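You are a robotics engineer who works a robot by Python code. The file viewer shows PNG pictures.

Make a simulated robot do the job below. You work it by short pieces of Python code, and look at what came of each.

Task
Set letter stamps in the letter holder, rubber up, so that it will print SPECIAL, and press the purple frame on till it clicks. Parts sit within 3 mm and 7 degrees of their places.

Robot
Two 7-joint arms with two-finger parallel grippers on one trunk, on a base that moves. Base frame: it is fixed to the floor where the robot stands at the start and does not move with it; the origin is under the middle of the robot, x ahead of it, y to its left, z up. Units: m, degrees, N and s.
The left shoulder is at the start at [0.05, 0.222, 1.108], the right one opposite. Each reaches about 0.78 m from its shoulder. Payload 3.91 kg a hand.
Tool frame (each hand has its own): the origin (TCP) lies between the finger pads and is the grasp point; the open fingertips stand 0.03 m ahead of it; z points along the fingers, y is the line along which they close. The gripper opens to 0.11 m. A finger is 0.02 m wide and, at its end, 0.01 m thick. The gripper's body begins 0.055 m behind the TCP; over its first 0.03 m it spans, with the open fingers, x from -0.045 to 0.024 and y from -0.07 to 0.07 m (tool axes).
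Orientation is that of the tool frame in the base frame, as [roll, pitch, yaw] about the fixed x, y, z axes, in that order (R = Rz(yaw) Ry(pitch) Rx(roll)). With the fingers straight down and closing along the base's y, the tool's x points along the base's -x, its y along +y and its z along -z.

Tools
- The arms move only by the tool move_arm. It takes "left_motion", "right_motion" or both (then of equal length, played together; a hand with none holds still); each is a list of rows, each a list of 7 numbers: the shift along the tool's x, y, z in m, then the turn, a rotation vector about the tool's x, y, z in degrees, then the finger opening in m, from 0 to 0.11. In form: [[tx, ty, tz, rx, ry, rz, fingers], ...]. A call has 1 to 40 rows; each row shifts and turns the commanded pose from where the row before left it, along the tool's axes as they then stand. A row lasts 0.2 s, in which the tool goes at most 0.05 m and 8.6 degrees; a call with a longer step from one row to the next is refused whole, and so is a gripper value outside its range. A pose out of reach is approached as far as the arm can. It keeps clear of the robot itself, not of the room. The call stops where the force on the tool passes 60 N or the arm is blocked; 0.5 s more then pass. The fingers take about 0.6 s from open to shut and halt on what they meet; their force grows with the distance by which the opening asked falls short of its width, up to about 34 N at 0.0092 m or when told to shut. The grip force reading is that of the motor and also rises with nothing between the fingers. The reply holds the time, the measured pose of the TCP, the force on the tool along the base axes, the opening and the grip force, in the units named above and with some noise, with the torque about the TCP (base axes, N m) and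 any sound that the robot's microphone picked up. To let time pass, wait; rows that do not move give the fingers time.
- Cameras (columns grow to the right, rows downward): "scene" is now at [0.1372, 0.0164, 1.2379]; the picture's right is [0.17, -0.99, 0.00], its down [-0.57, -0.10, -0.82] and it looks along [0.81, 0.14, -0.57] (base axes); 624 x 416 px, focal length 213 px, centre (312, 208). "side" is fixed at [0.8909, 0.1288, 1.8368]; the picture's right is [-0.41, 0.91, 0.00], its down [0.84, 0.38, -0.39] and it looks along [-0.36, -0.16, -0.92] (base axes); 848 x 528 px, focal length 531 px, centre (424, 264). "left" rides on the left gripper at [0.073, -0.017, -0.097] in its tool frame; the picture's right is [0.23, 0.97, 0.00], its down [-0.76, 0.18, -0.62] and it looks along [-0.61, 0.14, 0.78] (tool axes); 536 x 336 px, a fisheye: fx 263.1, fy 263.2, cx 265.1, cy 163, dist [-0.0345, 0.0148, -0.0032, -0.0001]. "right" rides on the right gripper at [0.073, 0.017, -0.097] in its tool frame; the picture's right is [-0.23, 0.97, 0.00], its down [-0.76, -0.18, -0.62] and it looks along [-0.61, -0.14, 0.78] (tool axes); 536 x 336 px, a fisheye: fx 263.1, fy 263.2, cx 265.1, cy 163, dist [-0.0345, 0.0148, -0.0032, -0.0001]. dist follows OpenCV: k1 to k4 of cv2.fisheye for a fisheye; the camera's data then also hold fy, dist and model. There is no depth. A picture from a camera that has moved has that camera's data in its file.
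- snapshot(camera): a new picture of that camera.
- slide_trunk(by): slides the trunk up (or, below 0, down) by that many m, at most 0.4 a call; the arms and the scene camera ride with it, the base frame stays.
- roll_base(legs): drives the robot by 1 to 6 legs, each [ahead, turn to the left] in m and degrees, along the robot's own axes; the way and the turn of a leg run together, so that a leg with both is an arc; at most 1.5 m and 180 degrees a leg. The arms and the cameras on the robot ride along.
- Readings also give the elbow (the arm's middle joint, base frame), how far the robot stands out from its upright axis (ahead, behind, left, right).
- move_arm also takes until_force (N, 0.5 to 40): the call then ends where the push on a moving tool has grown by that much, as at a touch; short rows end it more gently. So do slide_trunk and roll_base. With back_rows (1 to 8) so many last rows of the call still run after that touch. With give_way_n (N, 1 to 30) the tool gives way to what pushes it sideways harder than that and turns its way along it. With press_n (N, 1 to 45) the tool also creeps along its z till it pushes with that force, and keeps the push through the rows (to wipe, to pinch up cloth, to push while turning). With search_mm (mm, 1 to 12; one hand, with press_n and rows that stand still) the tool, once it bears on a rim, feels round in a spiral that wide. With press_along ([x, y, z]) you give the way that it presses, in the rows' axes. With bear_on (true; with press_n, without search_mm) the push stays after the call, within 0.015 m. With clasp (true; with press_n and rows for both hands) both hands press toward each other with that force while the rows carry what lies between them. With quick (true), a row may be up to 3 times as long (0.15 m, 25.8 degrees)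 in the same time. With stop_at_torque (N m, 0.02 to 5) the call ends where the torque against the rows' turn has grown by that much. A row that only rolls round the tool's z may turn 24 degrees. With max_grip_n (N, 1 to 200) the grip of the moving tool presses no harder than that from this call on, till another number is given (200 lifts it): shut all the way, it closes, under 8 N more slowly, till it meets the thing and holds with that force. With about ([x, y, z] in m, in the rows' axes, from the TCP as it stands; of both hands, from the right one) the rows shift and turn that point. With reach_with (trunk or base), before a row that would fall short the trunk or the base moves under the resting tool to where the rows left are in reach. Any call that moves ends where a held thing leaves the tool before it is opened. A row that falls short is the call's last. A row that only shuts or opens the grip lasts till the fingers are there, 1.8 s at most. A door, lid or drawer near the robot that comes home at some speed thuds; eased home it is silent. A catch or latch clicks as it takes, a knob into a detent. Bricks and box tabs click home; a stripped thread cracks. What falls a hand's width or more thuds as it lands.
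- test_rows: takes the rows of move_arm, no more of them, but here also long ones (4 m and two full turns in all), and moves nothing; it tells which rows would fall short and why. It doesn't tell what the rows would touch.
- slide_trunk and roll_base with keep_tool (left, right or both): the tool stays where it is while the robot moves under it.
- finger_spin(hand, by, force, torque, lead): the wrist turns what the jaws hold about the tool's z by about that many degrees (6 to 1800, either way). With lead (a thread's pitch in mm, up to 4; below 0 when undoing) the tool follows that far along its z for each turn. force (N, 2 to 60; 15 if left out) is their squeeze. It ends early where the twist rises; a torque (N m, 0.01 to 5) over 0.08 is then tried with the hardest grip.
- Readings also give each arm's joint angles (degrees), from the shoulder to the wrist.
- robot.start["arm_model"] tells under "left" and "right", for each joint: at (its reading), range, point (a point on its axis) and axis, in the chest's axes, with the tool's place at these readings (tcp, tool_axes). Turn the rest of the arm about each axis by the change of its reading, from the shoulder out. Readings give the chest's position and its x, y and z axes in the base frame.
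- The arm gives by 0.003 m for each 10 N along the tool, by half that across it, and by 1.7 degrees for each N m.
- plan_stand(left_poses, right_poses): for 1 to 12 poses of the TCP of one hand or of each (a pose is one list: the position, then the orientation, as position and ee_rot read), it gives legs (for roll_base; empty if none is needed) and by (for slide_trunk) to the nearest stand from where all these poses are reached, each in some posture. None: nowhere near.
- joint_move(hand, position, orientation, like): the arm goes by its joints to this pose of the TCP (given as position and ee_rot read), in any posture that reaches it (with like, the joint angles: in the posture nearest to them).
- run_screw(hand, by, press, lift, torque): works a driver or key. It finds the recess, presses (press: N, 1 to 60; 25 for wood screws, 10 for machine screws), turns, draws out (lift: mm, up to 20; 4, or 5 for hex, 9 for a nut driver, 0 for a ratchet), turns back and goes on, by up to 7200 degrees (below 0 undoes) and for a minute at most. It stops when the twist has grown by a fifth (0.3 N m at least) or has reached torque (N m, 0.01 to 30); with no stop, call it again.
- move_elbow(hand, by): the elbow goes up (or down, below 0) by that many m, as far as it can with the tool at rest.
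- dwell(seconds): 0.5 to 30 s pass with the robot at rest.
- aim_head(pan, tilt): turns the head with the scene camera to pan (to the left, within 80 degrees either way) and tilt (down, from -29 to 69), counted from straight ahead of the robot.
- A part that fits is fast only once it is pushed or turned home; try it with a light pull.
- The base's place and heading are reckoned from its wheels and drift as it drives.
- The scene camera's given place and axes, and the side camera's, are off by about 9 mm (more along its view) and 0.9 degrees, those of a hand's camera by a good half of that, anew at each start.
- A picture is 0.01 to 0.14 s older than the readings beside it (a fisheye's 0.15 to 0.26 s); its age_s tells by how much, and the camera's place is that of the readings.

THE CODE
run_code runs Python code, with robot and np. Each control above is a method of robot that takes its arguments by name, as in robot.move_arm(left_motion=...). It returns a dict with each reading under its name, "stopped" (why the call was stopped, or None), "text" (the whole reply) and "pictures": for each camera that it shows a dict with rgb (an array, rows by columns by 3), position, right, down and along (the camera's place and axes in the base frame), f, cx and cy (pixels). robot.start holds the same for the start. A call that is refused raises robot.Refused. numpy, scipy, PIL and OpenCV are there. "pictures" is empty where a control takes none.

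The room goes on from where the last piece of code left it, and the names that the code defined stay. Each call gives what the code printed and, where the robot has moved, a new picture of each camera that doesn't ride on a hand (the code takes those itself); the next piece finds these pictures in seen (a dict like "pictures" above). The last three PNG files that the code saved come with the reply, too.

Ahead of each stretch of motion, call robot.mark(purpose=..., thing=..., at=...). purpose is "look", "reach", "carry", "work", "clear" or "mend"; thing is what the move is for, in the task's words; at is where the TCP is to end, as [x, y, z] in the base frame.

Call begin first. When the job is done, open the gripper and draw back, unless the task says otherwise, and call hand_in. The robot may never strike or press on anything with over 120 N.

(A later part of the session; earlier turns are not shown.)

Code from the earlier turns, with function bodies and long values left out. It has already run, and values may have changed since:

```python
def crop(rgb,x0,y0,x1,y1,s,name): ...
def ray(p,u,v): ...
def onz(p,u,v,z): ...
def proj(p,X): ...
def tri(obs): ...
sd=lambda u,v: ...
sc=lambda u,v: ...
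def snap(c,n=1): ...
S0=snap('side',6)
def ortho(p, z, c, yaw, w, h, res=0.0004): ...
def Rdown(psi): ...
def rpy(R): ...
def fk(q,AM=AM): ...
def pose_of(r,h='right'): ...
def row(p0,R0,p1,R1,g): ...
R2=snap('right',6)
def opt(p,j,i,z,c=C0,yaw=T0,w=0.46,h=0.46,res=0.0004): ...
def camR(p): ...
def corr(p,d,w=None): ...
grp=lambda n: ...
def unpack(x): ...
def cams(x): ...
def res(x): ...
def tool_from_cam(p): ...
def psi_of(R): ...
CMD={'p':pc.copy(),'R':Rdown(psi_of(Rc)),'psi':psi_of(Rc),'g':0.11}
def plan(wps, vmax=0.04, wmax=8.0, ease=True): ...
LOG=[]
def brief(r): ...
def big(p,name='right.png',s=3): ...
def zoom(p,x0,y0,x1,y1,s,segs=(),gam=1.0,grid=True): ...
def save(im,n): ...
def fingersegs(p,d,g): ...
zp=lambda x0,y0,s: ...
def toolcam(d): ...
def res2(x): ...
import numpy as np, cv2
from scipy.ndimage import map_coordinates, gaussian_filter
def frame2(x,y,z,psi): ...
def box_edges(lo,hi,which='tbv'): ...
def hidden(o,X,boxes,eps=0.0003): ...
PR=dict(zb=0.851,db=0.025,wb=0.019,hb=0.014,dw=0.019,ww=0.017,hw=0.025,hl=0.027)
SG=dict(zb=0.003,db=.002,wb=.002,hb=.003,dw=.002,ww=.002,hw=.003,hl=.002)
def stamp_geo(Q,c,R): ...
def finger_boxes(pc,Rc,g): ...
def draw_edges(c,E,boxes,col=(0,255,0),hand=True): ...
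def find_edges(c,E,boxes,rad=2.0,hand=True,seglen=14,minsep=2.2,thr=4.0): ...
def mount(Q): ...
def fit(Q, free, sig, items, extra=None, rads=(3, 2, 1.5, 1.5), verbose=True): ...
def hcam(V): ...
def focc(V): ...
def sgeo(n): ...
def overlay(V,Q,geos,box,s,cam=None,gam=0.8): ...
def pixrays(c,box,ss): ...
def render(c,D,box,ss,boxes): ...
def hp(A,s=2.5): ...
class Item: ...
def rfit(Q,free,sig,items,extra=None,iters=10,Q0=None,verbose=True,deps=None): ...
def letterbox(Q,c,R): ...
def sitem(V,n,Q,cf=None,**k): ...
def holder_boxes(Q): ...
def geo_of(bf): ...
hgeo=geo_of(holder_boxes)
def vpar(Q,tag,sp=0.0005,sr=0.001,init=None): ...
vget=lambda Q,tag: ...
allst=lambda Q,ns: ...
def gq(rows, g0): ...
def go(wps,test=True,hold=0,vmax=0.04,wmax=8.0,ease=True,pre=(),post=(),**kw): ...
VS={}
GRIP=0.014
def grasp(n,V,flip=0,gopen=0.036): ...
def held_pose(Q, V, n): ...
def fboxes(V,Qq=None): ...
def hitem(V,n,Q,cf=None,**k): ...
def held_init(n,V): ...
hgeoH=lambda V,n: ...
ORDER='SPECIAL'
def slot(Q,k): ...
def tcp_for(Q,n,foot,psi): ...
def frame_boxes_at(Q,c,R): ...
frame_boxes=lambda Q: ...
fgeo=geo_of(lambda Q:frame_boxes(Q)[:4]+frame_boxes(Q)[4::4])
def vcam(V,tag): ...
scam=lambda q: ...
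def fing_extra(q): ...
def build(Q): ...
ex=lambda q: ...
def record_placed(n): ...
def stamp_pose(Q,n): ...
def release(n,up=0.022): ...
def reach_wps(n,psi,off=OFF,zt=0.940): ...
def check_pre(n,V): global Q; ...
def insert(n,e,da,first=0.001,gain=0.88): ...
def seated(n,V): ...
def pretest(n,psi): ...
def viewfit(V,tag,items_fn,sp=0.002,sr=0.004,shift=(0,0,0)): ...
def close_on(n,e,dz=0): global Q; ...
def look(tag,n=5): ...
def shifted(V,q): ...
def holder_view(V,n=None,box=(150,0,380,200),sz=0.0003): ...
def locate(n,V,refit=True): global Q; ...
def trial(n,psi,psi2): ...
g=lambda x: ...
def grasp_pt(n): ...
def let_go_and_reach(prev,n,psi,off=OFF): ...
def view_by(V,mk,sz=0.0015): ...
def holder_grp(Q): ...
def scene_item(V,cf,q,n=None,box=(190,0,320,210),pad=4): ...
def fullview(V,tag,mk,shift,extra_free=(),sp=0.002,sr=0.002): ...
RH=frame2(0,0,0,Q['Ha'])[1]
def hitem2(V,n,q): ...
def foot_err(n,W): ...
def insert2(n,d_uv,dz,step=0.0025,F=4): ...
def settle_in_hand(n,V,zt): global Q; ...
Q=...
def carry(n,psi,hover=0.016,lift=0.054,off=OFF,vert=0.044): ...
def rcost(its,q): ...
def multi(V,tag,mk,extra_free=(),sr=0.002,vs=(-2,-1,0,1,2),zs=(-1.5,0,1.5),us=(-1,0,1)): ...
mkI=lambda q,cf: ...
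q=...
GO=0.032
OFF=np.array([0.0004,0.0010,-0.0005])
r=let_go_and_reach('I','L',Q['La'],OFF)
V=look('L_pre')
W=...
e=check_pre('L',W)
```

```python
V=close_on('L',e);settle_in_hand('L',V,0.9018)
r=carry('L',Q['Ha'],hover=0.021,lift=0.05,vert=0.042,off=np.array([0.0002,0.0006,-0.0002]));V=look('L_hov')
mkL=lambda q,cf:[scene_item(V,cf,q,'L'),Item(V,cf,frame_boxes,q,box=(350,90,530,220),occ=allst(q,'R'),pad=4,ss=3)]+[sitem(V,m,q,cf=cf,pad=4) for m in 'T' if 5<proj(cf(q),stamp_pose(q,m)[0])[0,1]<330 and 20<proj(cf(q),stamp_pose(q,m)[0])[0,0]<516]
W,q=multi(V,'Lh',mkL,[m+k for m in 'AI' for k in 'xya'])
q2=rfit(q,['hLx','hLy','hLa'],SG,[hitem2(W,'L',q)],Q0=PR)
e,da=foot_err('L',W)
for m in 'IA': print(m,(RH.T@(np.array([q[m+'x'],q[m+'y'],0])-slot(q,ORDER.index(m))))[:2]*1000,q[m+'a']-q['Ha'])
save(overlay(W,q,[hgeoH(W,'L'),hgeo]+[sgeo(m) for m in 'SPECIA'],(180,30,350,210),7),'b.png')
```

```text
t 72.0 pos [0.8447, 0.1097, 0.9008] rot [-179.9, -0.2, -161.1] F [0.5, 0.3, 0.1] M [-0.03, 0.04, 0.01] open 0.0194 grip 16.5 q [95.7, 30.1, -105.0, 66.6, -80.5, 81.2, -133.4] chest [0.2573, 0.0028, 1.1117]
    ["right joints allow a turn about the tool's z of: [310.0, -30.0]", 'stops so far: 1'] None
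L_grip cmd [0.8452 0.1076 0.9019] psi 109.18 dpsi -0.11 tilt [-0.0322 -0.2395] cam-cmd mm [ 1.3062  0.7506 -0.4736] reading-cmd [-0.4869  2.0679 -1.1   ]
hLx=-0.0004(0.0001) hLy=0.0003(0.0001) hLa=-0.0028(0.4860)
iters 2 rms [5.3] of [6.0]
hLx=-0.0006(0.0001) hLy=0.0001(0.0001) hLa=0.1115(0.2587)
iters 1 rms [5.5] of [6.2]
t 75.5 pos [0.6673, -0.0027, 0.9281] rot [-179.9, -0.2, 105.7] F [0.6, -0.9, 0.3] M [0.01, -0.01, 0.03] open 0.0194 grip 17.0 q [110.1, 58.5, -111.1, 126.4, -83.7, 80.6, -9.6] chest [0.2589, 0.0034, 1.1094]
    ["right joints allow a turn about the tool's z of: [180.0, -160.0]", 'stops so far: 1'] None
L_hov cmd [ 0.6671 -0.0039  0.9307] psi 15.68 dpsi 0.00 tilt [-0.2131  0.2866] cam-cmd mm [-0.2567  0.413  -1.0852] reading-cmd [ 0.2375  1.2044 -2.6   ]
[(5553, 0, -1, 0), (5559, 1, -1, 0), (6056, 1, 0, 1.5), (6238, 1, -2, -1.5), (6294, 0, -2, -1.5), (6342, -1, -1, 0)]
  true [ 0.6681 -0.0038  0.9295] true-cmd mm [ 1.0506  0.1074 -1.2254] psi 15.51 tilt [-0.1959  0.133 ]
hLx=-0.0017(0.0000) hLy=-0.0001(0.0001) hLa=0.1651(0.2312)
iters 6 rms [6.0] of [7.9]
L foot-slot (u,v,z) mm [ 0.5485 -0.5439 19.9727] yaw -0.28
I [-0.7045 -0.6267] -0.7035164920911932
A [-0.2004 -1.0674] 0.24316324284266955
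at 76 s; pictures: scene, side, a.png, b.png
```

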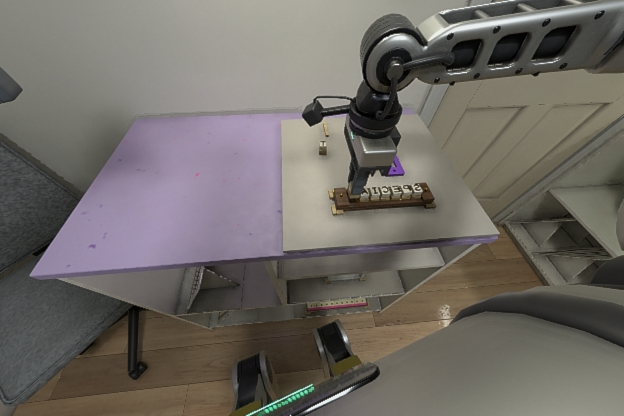

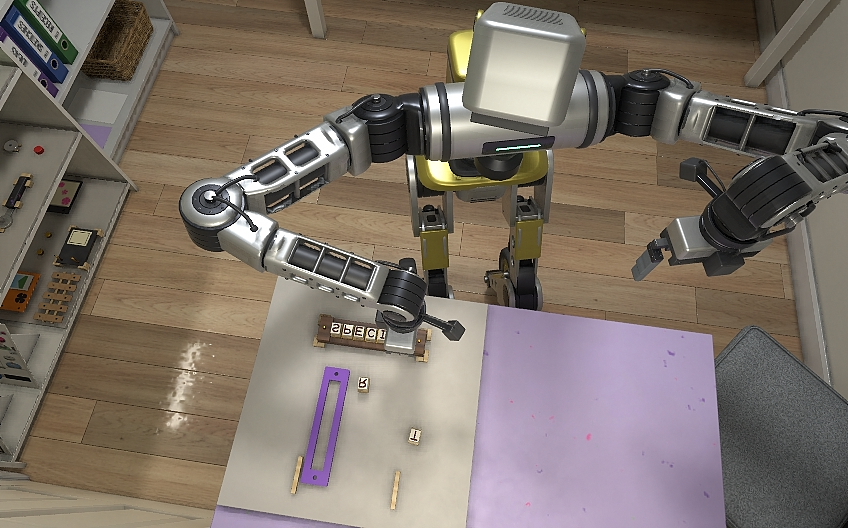

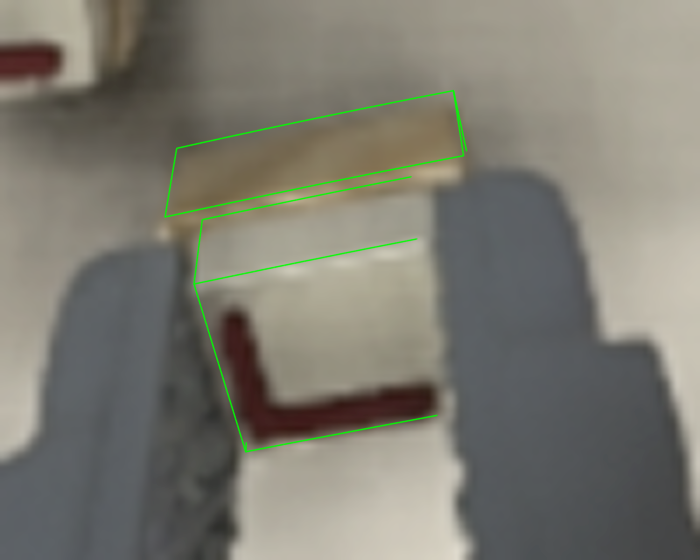

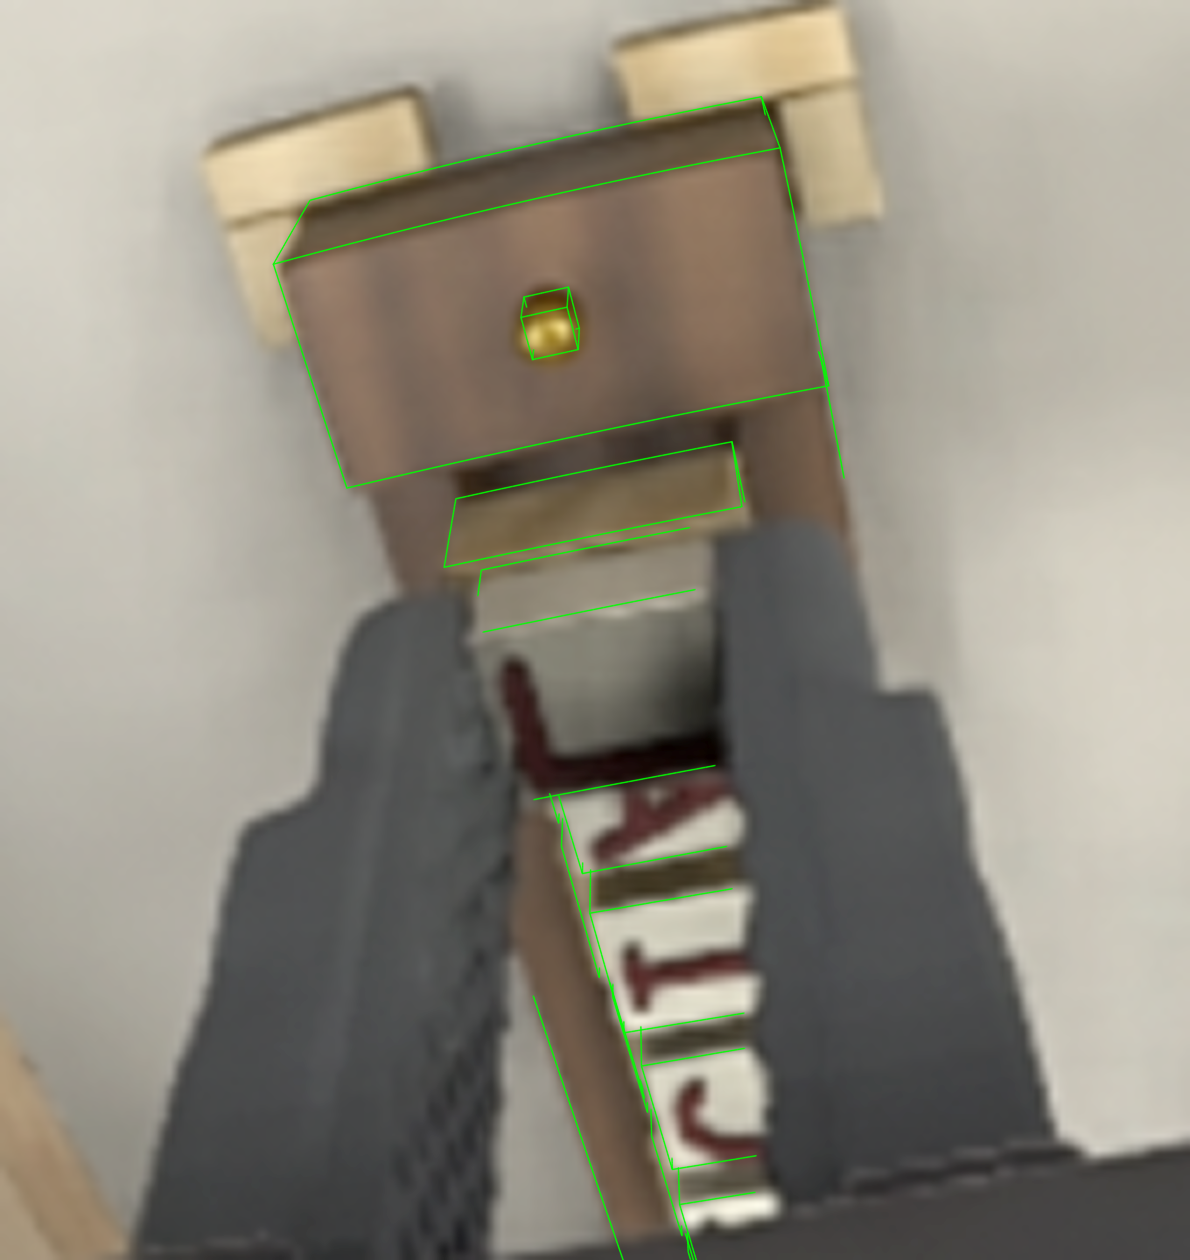

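```python
tc=toolcam(mount(Q))
def profile(V,z=0.036,ys=np.linspace(-0.006,0.005,23)):
    xs=np.linspace(0.022,-0.020,421);im=V['rgb'].astype(np.float32);o=[]
    for y in ys:
        uv=proj(tc,np.stack([xs,np.full_like(xs,y),np.full_like(xs,z)],1));o.append(np.stack([map_coordinates(im[...,k],[uv[:,1],uv[:,0]],order=3) for k in range(3)],1))
    return xs,np.mean(o,0)
cp=tc['position']
def onplane(x,z,z0=0.036): return cp[0]+(x-cp[0])*(z0-cp[2])/(z-cp[2])
img=[]
for tag,n in (('S_hov','S'),('P_hov','P'),('E_hov','E'),('A_hov','A'),('I_grip','I'),('L_grip','L'),('L_hov','L')):
    xs,pr=profile(VS[tag]);x,z=Q['h'+n+'x'],Q['h'+n+'z']
    ed=[onplane(x+Q['wb']/2,z),onplane(x+Q['wb']/2,z-Q['hb']),onplane(x+Q['ww']/2,z-Q['hb']),onplane(x+Q['ww']/2,z-Q['hw']),onplane(x-Q['ww']/2,z-Q['hw'])]
    st_=np.repeat(np.repeat(np.clip(pr*1.3,0,255).astype(np.uint8)[None],130,0),3,1).copy()
    for e_ in ed:
        j=int(round((0.022-e_)/0.0001*3+1));st_[:40,j:j+2]=(0,255,0)
    g_=pr.mean(1);cv2.polylines(st_,[np.stack([np.arange(421)*3+1,128-g_*.5],1).astype(np.int32)],False,(255,255,0),1)
    cv2.putText(st_,'%s x%.1f z%.1f'%(tag,x*1e3,z*1e3),(5,20),0,0.6,(0,0,255),2);st_[-3:]=0;img.append(st_)
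save(np.vstack(img),'a.png')
```

```text
at 76 s; pictures: a.png
```

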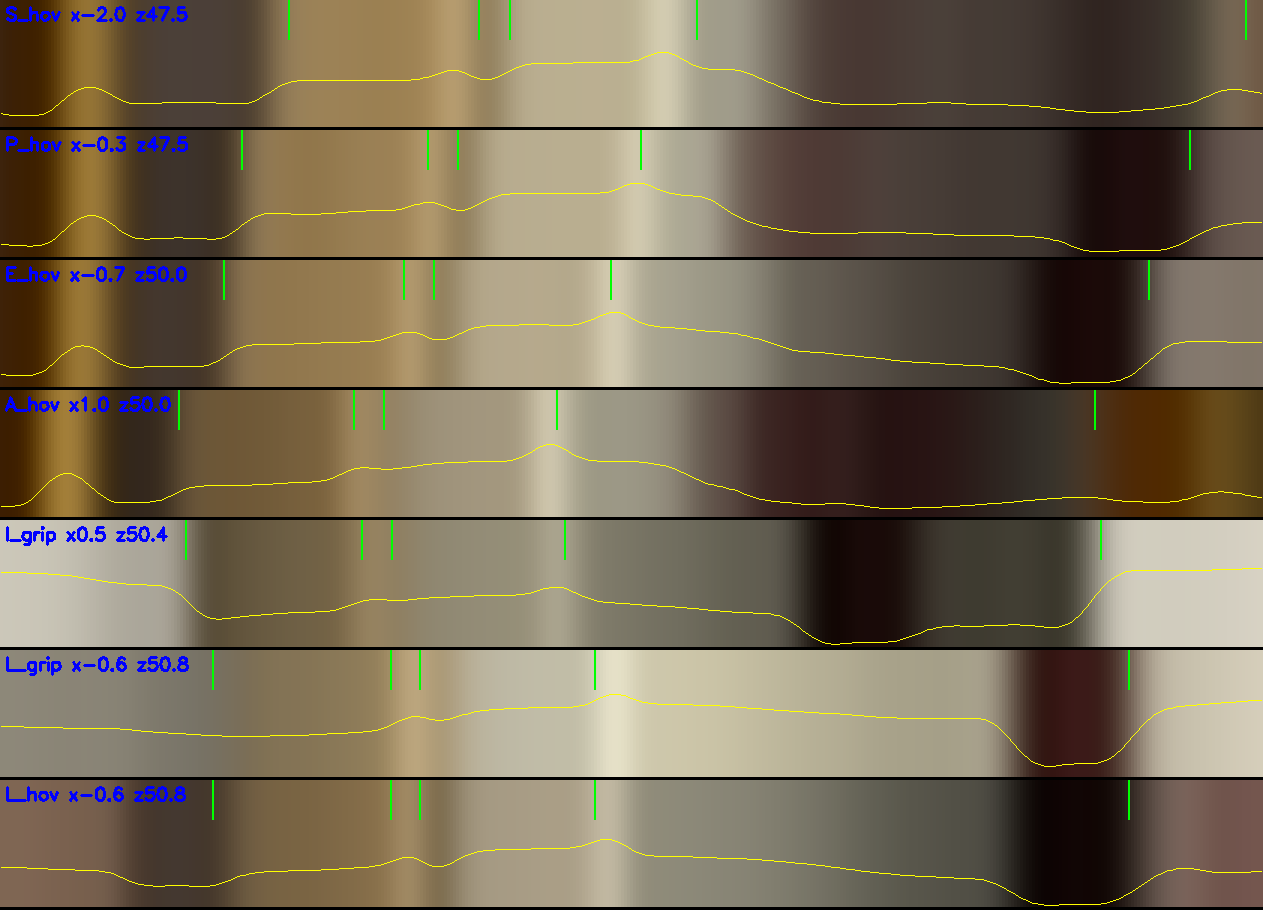

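```python
Q['hLx']=-0.0010;Q['hLy']=0.0;Q['hLz']=0.0506
e,da=foot_err('L',W)
r=insert('L',e,0.0,gain=0.8)
if r['stopped']: CMD['p'][2]=r['right_position'][2]+0.001
V=look('L_in')
W,q=multi(V,'Li',mkL,[m+k for m in 'AI' for k in 'xya'])
e,da=foot_err('L',W)
for m in 'IA': print(m,(RH.T@(np.array([q[m+'x'],q[m+'y'],0])-slot(q,ORDER.index(m))))[:2]*1000,q[m+'a']-q['Ha'])
save(overlay(W,q,[hgeoH(W,'L'),hgeo]+[sgeo(m) for m in 'SPECIA'],(180,30,350,210),6),'b.png')
```

```text
L foot-slot (u,v,z) mm [ 0.4309 -0.9033 20.1888] yaw -0.28
t 77.5 pos [0.6678, -0.0029, 0.9089] rot [-179.9, -0.2, 105.7] F [0.2, 0.4, 0.1] M [-0.01, 0.02, 0.0] open 0.0193 grip 17.3 q [107.4, 57.9, -112.3, 126.4, -86.8, 78.5, -8.8] chest [0.259, 0.0034, 1.1094]
    ["right joints allow a turn about the tool's z of: [180.0, -160.0]", 'stops so far: 1'] None
L_in cmd [ 0.6665 -0.0033  0.9102] psi 15.68 dpsi 0.10 tilt [-0.0846  0.2389] cam-cmd mm [ 0.1111  0.9348 -0.1276] reading-cmd [ 1.2647  0.4018 -1.3112]
[(4408, 0, -1, 0), (5394, 1, -1, 0), (5538, 0, 0, 1.5), (5550, 0, -2, 0), (5575, -1, -1, 0), (5871, 0, -2, -1.5)]
  true [ 0.6673 -0.0032  0.9103] true-cmd mm [0.7721 0.1179 0.0967] psi 15.77 tilt [-0.2324  0.0861]
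L foot-slot (u,v,z) mm [-0.2168 -0.1265  1.0227] yaw -0.02
I [-0.6294 -0.3232] -0.01341527486668781
A [-0.4371 -0.6058] -0.37558075525770107
at 78 s; pictures: scene, side, b.png
```

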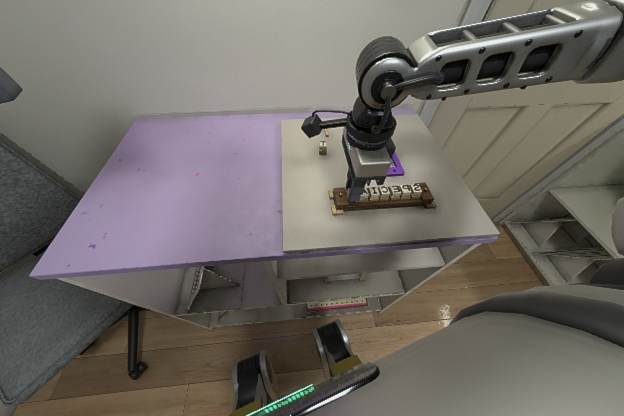

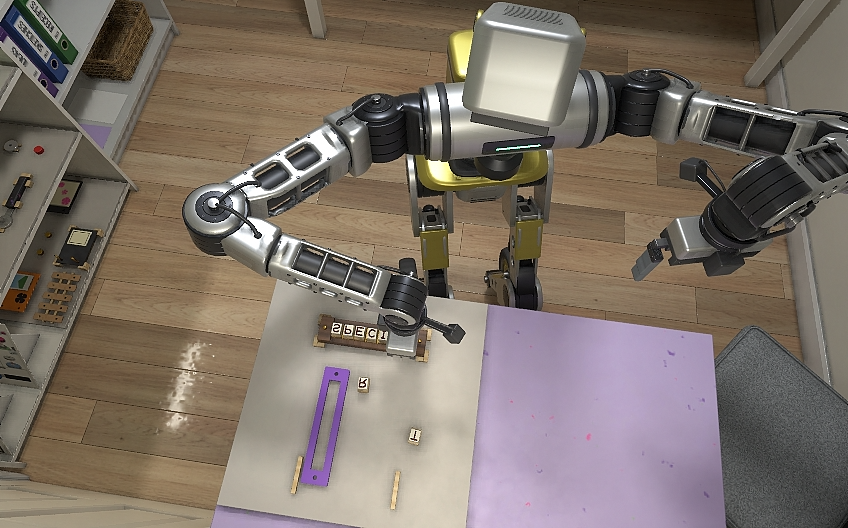

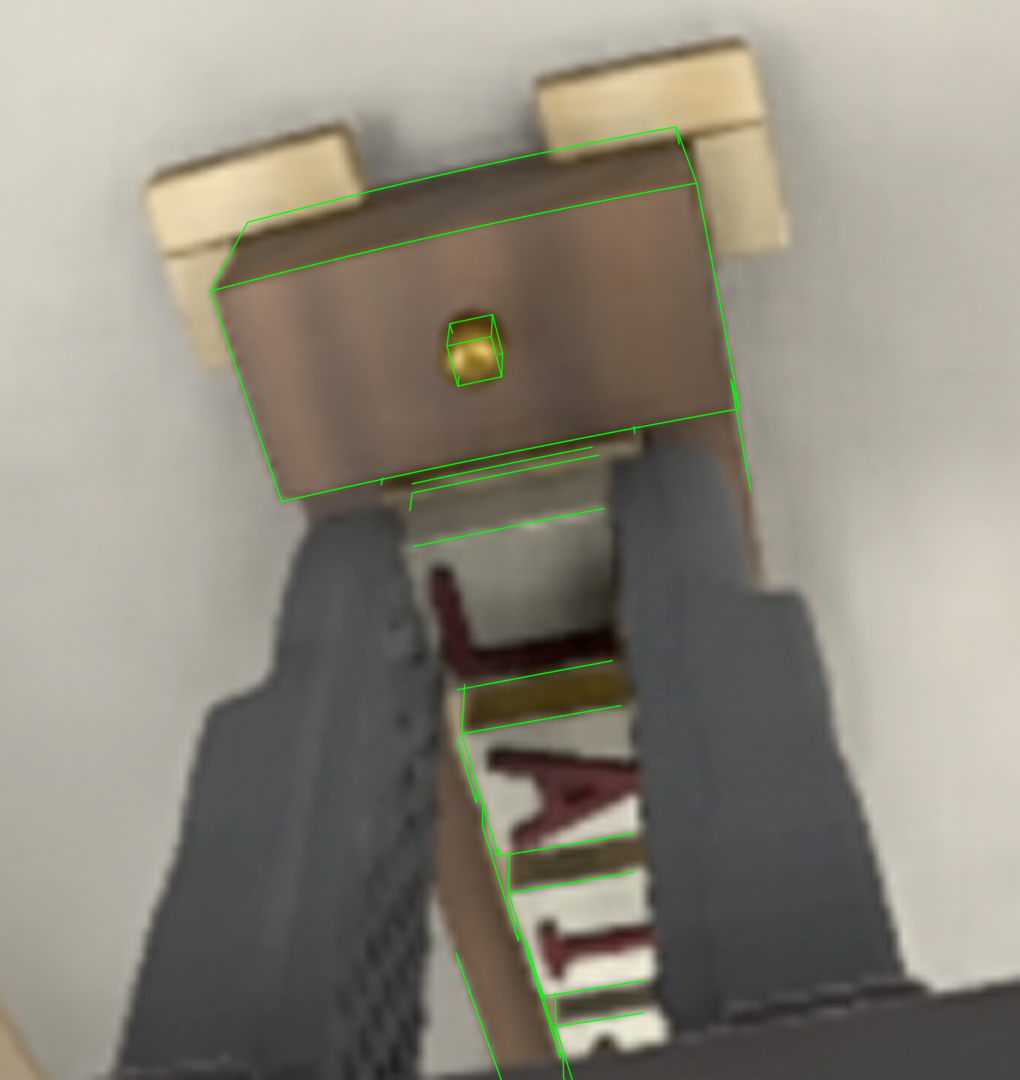

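```python
for m in 'IA':
    for k in 'xya': Q[m+k]=0.5*(Q[m+k]+q[m+k])
robot.mark(purpose="carry",thing="letter stamp L",at=[float(x) for x in CMD['p']-[0,0,0.0009]])
r=robot.move_arm(right_motion=[[0,0,0.0009,0,0,0,GRIP]]);brief(r);CMD['p']=CMD['p']-[0,0,0.0009]
robot.mark(purpose="clear",thing="letter stamp L",at=[float(x) for x in CMD['p']])
r=robot.move_arm(right_motion=[[0,0,0,0,0,0,GO]]);brief(r);CMD['g']=GO;record_placed('L')
for k,s_ in (('x',.0005),('y',.0005),('a',0.7)): PR['L'+k]=Q['L'+k];SG['L'+k]=s_
FO=0.064;psiF=Q['Fa']-90
t=np.array([Q['Fx'],Q['Fy'],0.8885])-[0.0003,0.0003,0];p=CMD['p'].copy();a0=CMD['psi'];u=(t-p)*[1,1,0];u/=np.linalg.norm(u)
robot.mark(purpose="reach",thing="purple frame",at=[float(x) for x in t])
w=[(p+[0,0,0.018],a0,GO),(np.r_[(p+u*.015)[:2],0.942],a0-7,GO),(np.r_[(t-u*.02)[:2],0.938],a0+(psiF-a0)*.93,FO),(t+[0,0,0.025],psiF,FO),(t,psiF,FO)]
r=go(w,vmax=0.028,hold=2);V=look('F_pre');big(V)
save(overlay(V,Q,[fgeo],(100,0,440,230),4),'b.png')
```

```text
t 77.9 pos [0.6673, -0.0022, 0.9075] rot [-179.9, -0.2, 105.7] F [-0.1, 0.4, 0.2] M [-0.01, -0.03, 0.0] open 0.0193 grip 17.0 q [107.3, 57.9, -112.3, 126.4, -87.0, 78.4, -8.7] chest [0.259, 0.0034, 1.1093]
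    ["right joints allow a turn about the tool's z of: [180.0, -160.0]", 'stops so far: 1'] None
t 78.5 pos [0.6674, -0.0022, 0.9074] rot [-179.9, -0.2, 105.7] F [0.0, -0.4, 0.2] M [0.03, 0.01, 0.04] open 0.0323 grip 0.1 q [107.2, 57.9, -112.3, 126.4, -87.0, 78.3, -8.7] chest [0.2589, 0.0034, 1.1094]
    ["right joints allow a turn about the tool's z of: [180.0, -160.0]", 'stops so far: 1'] None
t 82.0 pos [0.8585, -0.0734, 0.887] rot [-179.9, 0.0, 15.4] F [-0.3, -0.7, -0.5] M [0.0, 0.04, -0.01] open 0.0642 grip 0.1 q [103.9, 59.2, -116.6, 86.2, -81.8, 76.0, 39.4] chest [0.2574, 0.0031, 1.1117]
    ["right joints allow a turn about the tool's z of: [130.0, -210.0]", 'stops so far: 1'] None
F_pre cmd [ 0.8593 -0.0743  0.8885] psi -74.28 dpsi -0.11 tilt [ 0.0591 -0.0201] cam-cmd mm [-0.2305  0.5822  0.324 ] reading-cmd [-0.8487  0.8886 -1.5   ]
at 82 s; pictures: scene, side, right.png, b.png
```

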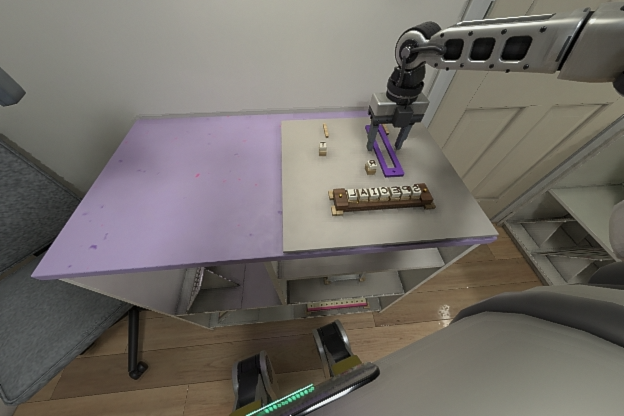

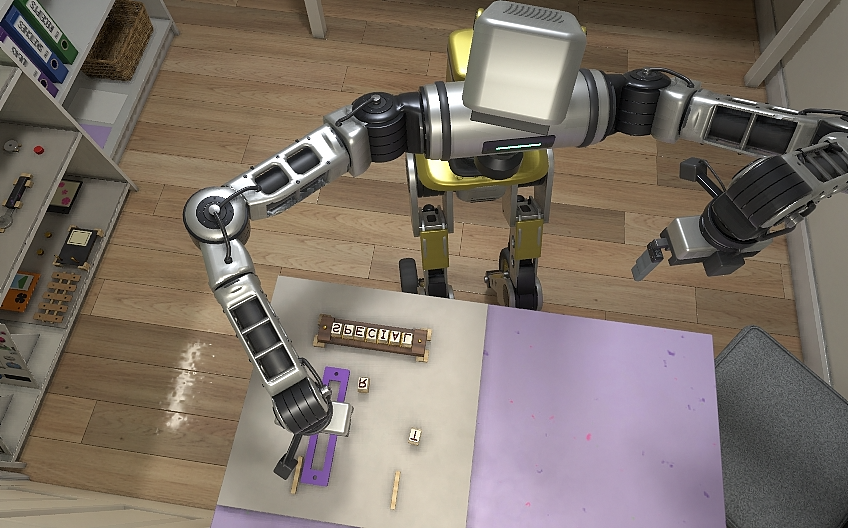

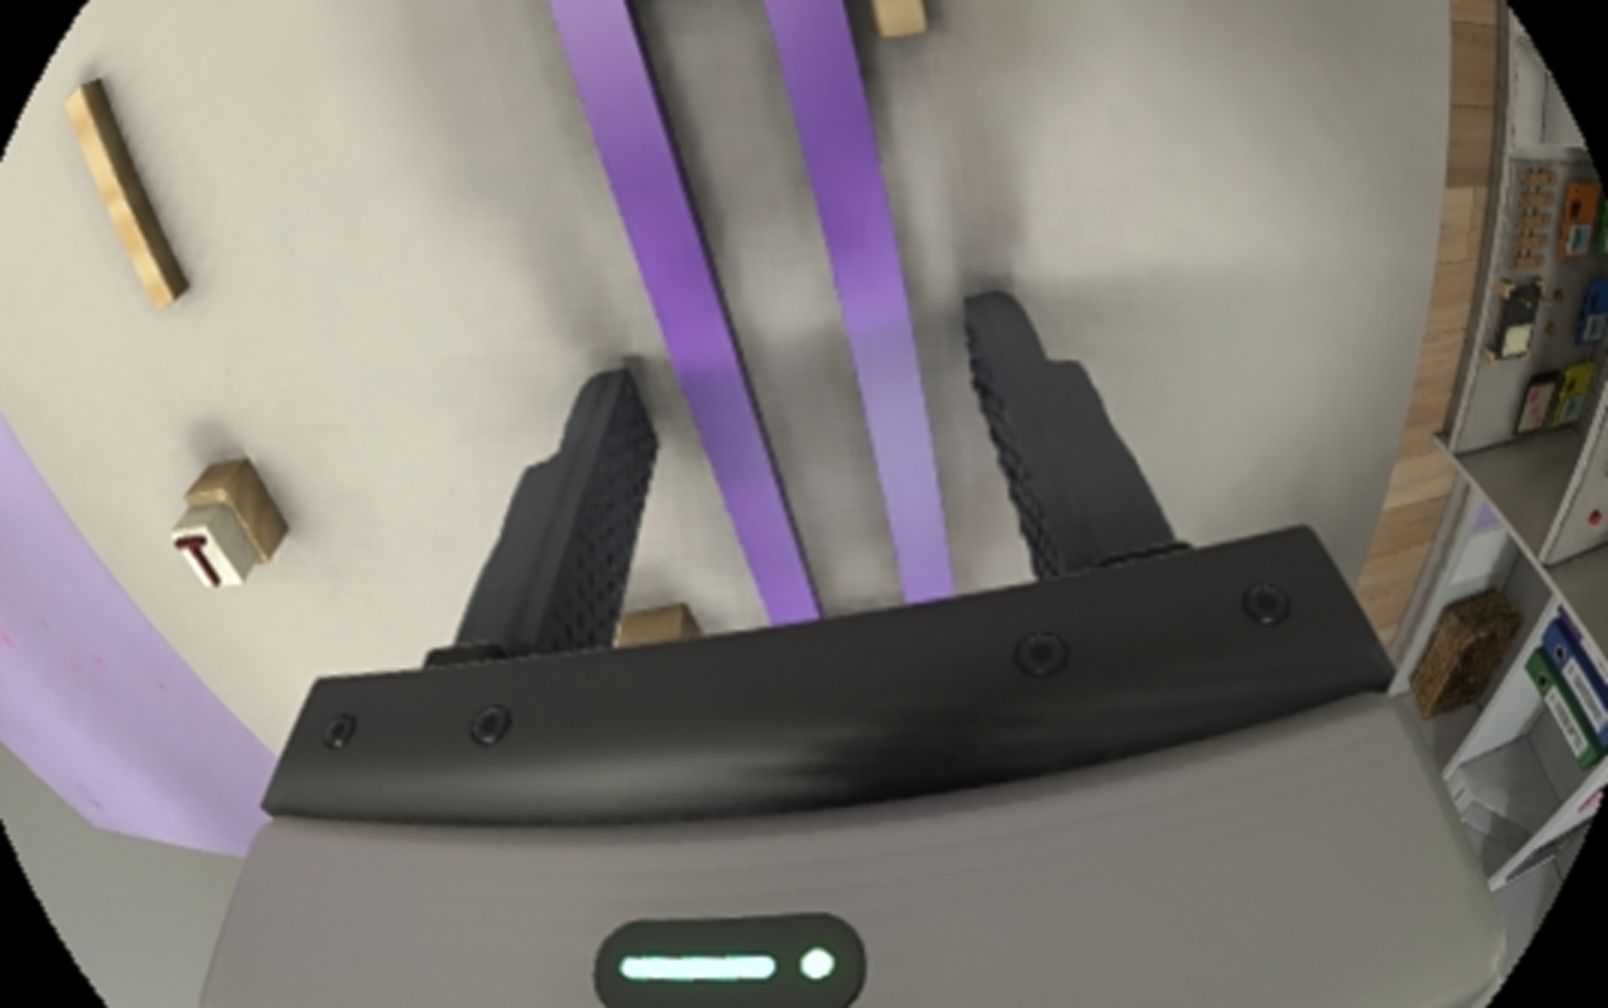

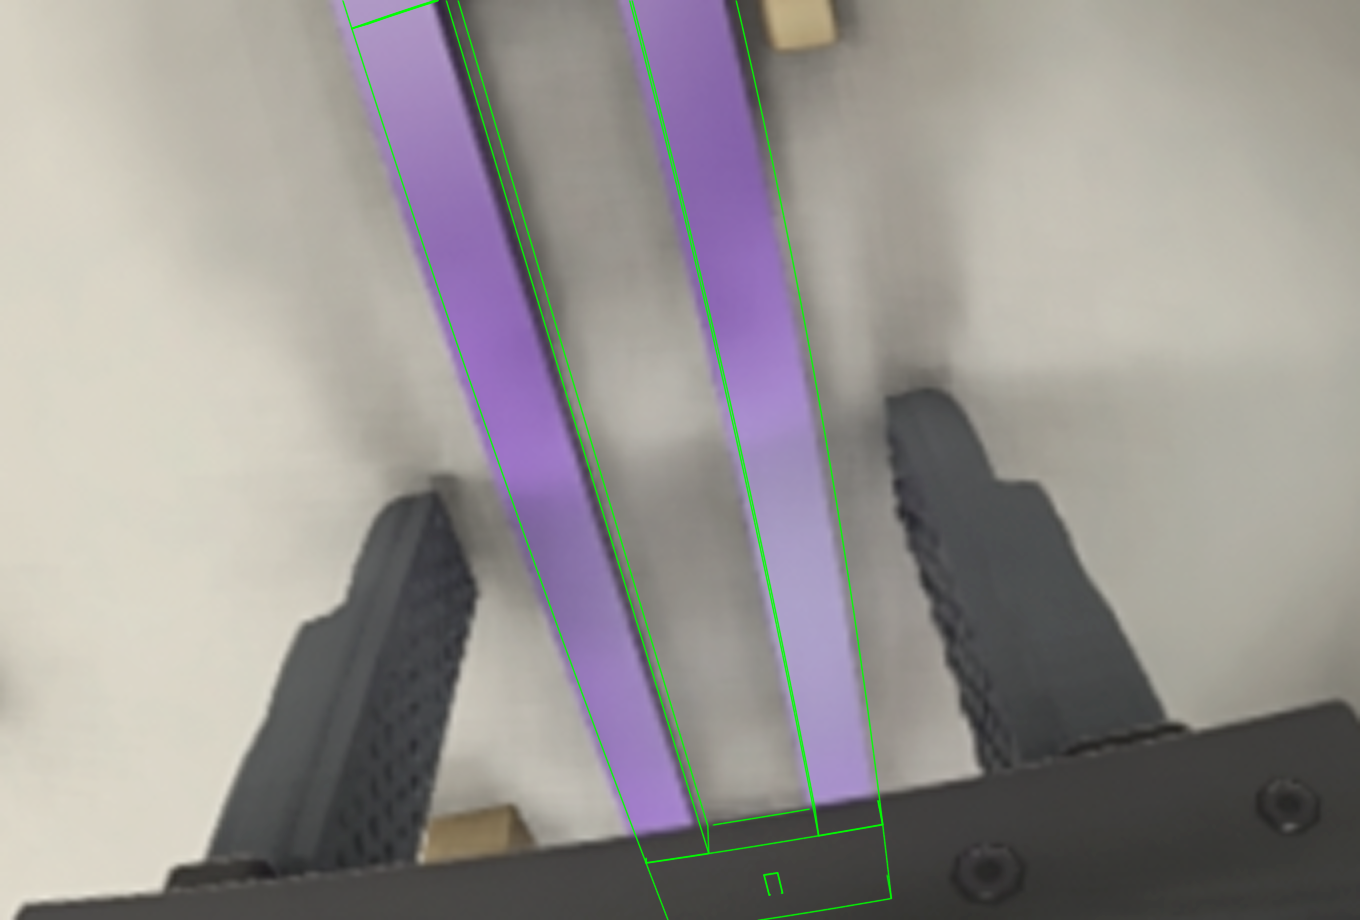

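```python
def railbox(tag):
    return lambda q:[frame2(q[tag+'x'],q[tag+'y'],q['zb'],q['Fa'])+([-q['rl']/2,-q['rw']/2,0],[q['rl']/2,q['rw']/2,q['rz']])]
Sc2=scam(Q)
for tag,ji in (('r1',(816,181)),('r2',(393,179))):
    X=onz(Sc2,*opt(S0,*ji,0.868),Q['zb']+0.006)
    for k,v in zip('xy',X): Q[tag+k]=PR[tag+k]=v;SG[tag+k]=0.003
for k,v in (('rl',0.06),('rw',0.008),('rz',0.006)): Q[k]=PR[k]=v;SG[k]=0.002
Vc=VS['C_pre'];Wc,_=fullview(Vc,'Cp',lambda q,cf:[Item(Vc,cf,frame_boxes,q,box=(75,15,170,230),pad=4,ss=3),sitem(Vc,'R',q,cf=cf,pad=4)],(0.0004,0.0014,-0.0004))
fb=frame_boxes(Q)
for _ in range(2):
    Q=rfit(Q,['r1x','r1y','r2x','r2y','rl','rw','rz'],SG,[Item(S0,scam,railbox('r1'),Q,occ=fb,hand=False,blur=.5,pad=3),Item(S0,scam,railbox('r2'),Q,hand=False,blur=.5,pad=3),Item(Wc,hcam(Wc),railbox('r1'),Q,occ=fb,pad=4),Item(R2,vcam(R2,'R2'),railbox('r2'),Q,pad=3)],Q0=PR)
save(overlay(Wc,Q,[fgeo,geo_of(railbox('r1'))],(70,0,200,130),7),'a.png')
mkF=lambda q,cf:[Item(V,cf,frame_boxes,q,box=(170,0,340,215),pad=4,ss=3,occ=fboxes(V)),Item(V,cf,railbox('r1'),q,box=(285,0,320,20),occ=fb,pad=4,wt=2),Item(V,cf,railbox('r2'),q,pad=4),sitem(V,'T',q,cf=cf,pad=4)]
W,q=multi(V,'Fp',mkF)
save(overlay(W,q,[fgeo,geo_of(railbox('r1')),geo_of(railbox('r2')),sgeo('T'),sgeo('R')],(10,0,340,230),4),'b.png')
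pc,Rc=tool_from_cam(W);print('frame centre in tool mm',Rc.T@(np.array([Q['Fx'],Q['Fy'],Q['zb']])-pc)*1000)
```

```text
true [ 0.9578 -0.1532  0.9009] true-cmd mm [ 1.0238  2.1977 -0.9477] psi -41.43 tilt [-0.1952  0.0137]
r1x=0.9536(0.0000) r1y=-0.0801(0.0000) r2x=0.9076(0.0001) r2y=0.0835(0.0000) rl=0.0597(0.0001) rw=0.0077(0.0000) rz=0.0062(0.0000)
iters 4 rms [17.0, 14.7, 7.1, 5.0] of [33.7, 22.1, 20.5, 11.0]
r1x=0.9536(0.0000) r1y=-0.0801(0.0000) r2x=0.9076(0.0001) r2y=0.0835(0.0000) rl=0.0597(0.0001) rw=0.0077(0.0000) rz=0.0062(0.0000)
iters 1 rms [16.9, 14.7, 7.1, 5.1] of [33.8, 22.4, 20.7, 11.1]
[(6097, 0, -1, 0), (6270, -1, -1, 0), (6403, 0, -2, 1.5), (6554, 1, -1, 0), (6594, 1, -2, 1.5), (6773, -1, -1, -1.5)]
  true [ 0.8593 -0.075   0.8876] true-cmd mm [-0.0921 -0.7091 -0.9327] psi -74.62 tilt [-0.1884  0.4418]
frame centre in tool mm [ 0.6869 -0.5651 36.5894]
at 82 s; pictures: a.png, b.png
```

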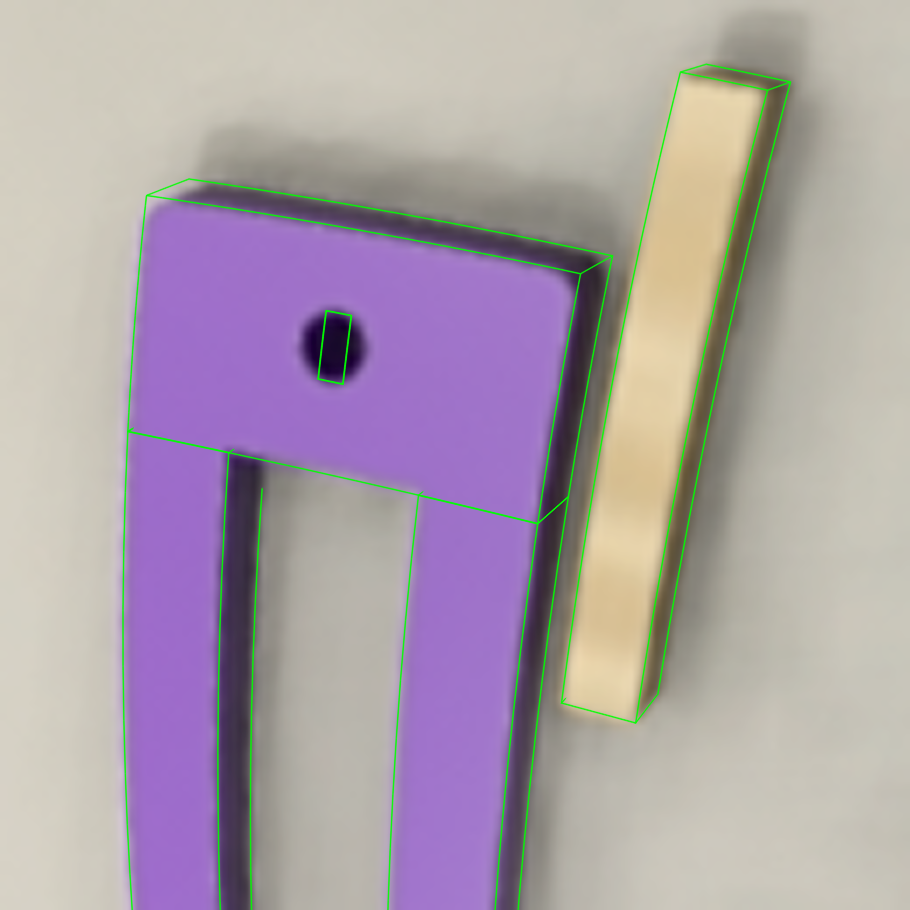

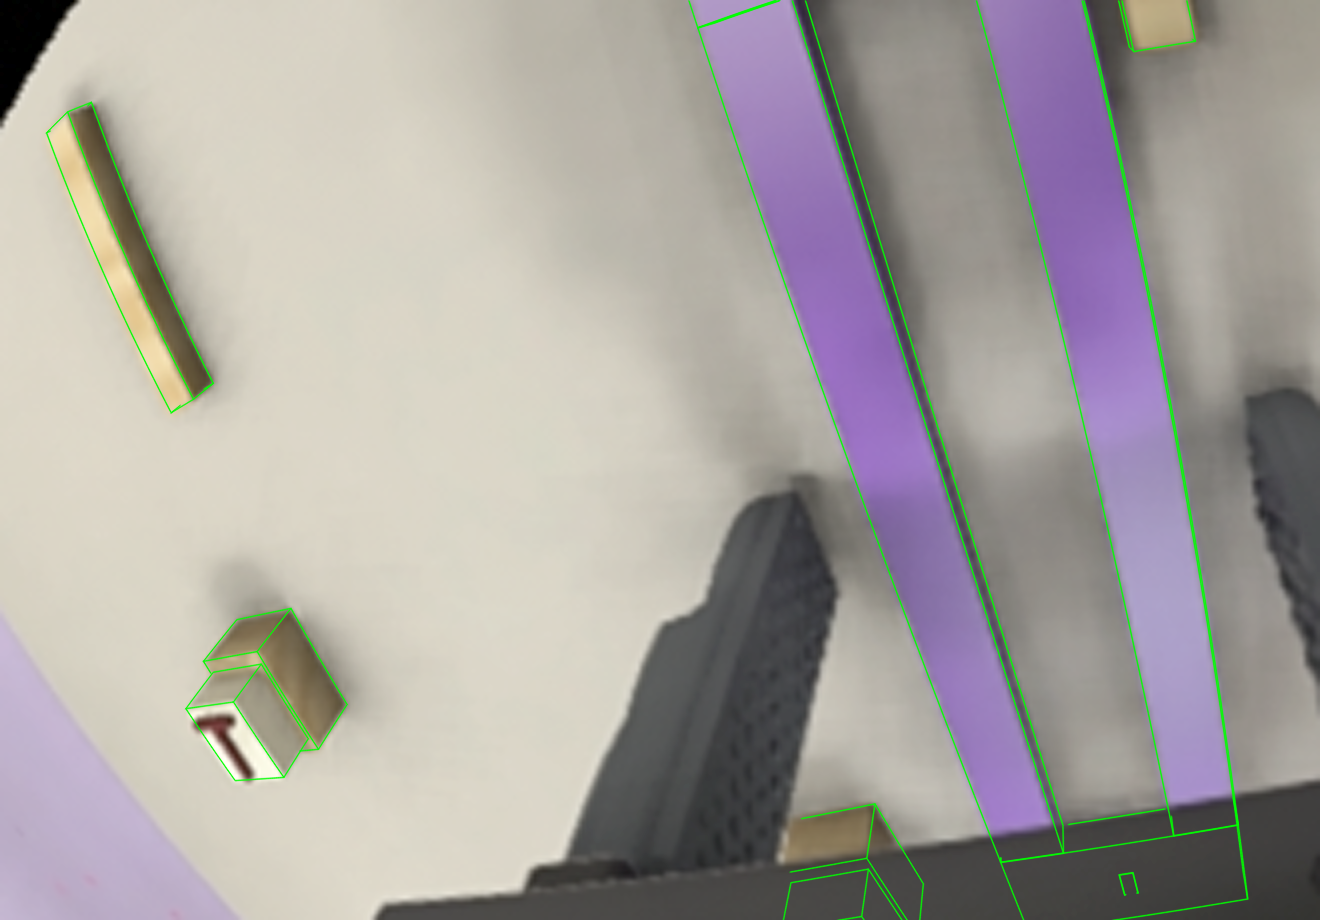

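```python
FG=0.036
t=CMD['p']+CMD['R']@np.array([0,-0.0003,0.0020])
robot.mark(purpose="reach",thing="purple frame",at=[float(x) for x in t])
r=robot.move_arm(right_motion=[[0,-0.0003,0.0020,0,0,0,0.054],[0,0,0,0,0,0,0.054],[0,0,0,0,0,0,FG],[0,0,0,0,0,0,FG]]);brief(r);LOG.append(r);CMD.update(p=t,g=FG)
V=look('F_grip')
fb=frame_boxes(Q)
mkF=lambda q,cf:[Item(V,cf,frame_boxes,q,box=(170,0,340,215),pad=4,ss=3,occ=fboxes(V)),Item(V,cf,railbox('r1'),q,box=(285,0,320,20),occ=fb,pad=4,wt=2),Item(V,cf,railbox('r2'),q,pad=4),sitem(V,'T',q,cf=cf,pad=4)]
W,q=multi(V,'Fg',mkF)
save(overlay(W,q,[fgeo,geo_of(railbox('r1')),geo_of(railbox('r2')),sgeo('T'),sgeo('R')],(10,0,360,230),4),'b.png')
pc,Rc=tool_from_cam(W);hF=Rc.T@(np.array([Q['Fx'],Q['Fy'],Q['zb']])-pc);print('frame centre in tool mm',hF*1000)
VS['F_grip']['W']=W
```

```text
t 83.1 pos [0.8581, -0.0747, 0.8849] rot [-179.9, -0.1, 15.5] F [-0.6, 0.4, 0.4] M [-0.01, -0.01, 0.03] open 0.0447 grip 29.7 q [103.7, 59.4, -116.7, 86.3, -81.9, 75.7, 39.3] chest [0.2575, 0.003, 1.1117]
    ["right joints allow a turn about the tool's z of: [130.0, -210.0]", 'stops so far: 1'] None
F_grip cmd [ 0.8593 -0.074   0.8865] psi -74.28 dpsi -0.24 tilt [0.039  0.0432] cam-cmd mm [ 0.109   0.0818 -1.2532] reading-cmd [-1.1674 -0.7002 -1.6   ]
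[(4811, -1, -1, 0), (5307, 0, -1, 0), (5729, 1, -1, 0), (6256, -1, -1, 1.5), (6545, 0, -1, 1.5), (6961, 1, -1, 1.5)]
  true [ 0.859  -0.0745  0.8863] true-cmd mm [-0.3013 -0.5432 -0.1543] psi -74.49 tilt [-0.0353 -0.0014]
frame centre in tool mm [ 0.8272 -0.3468 35.3621]
at 83 s; pictures: scene, side, b.png
```

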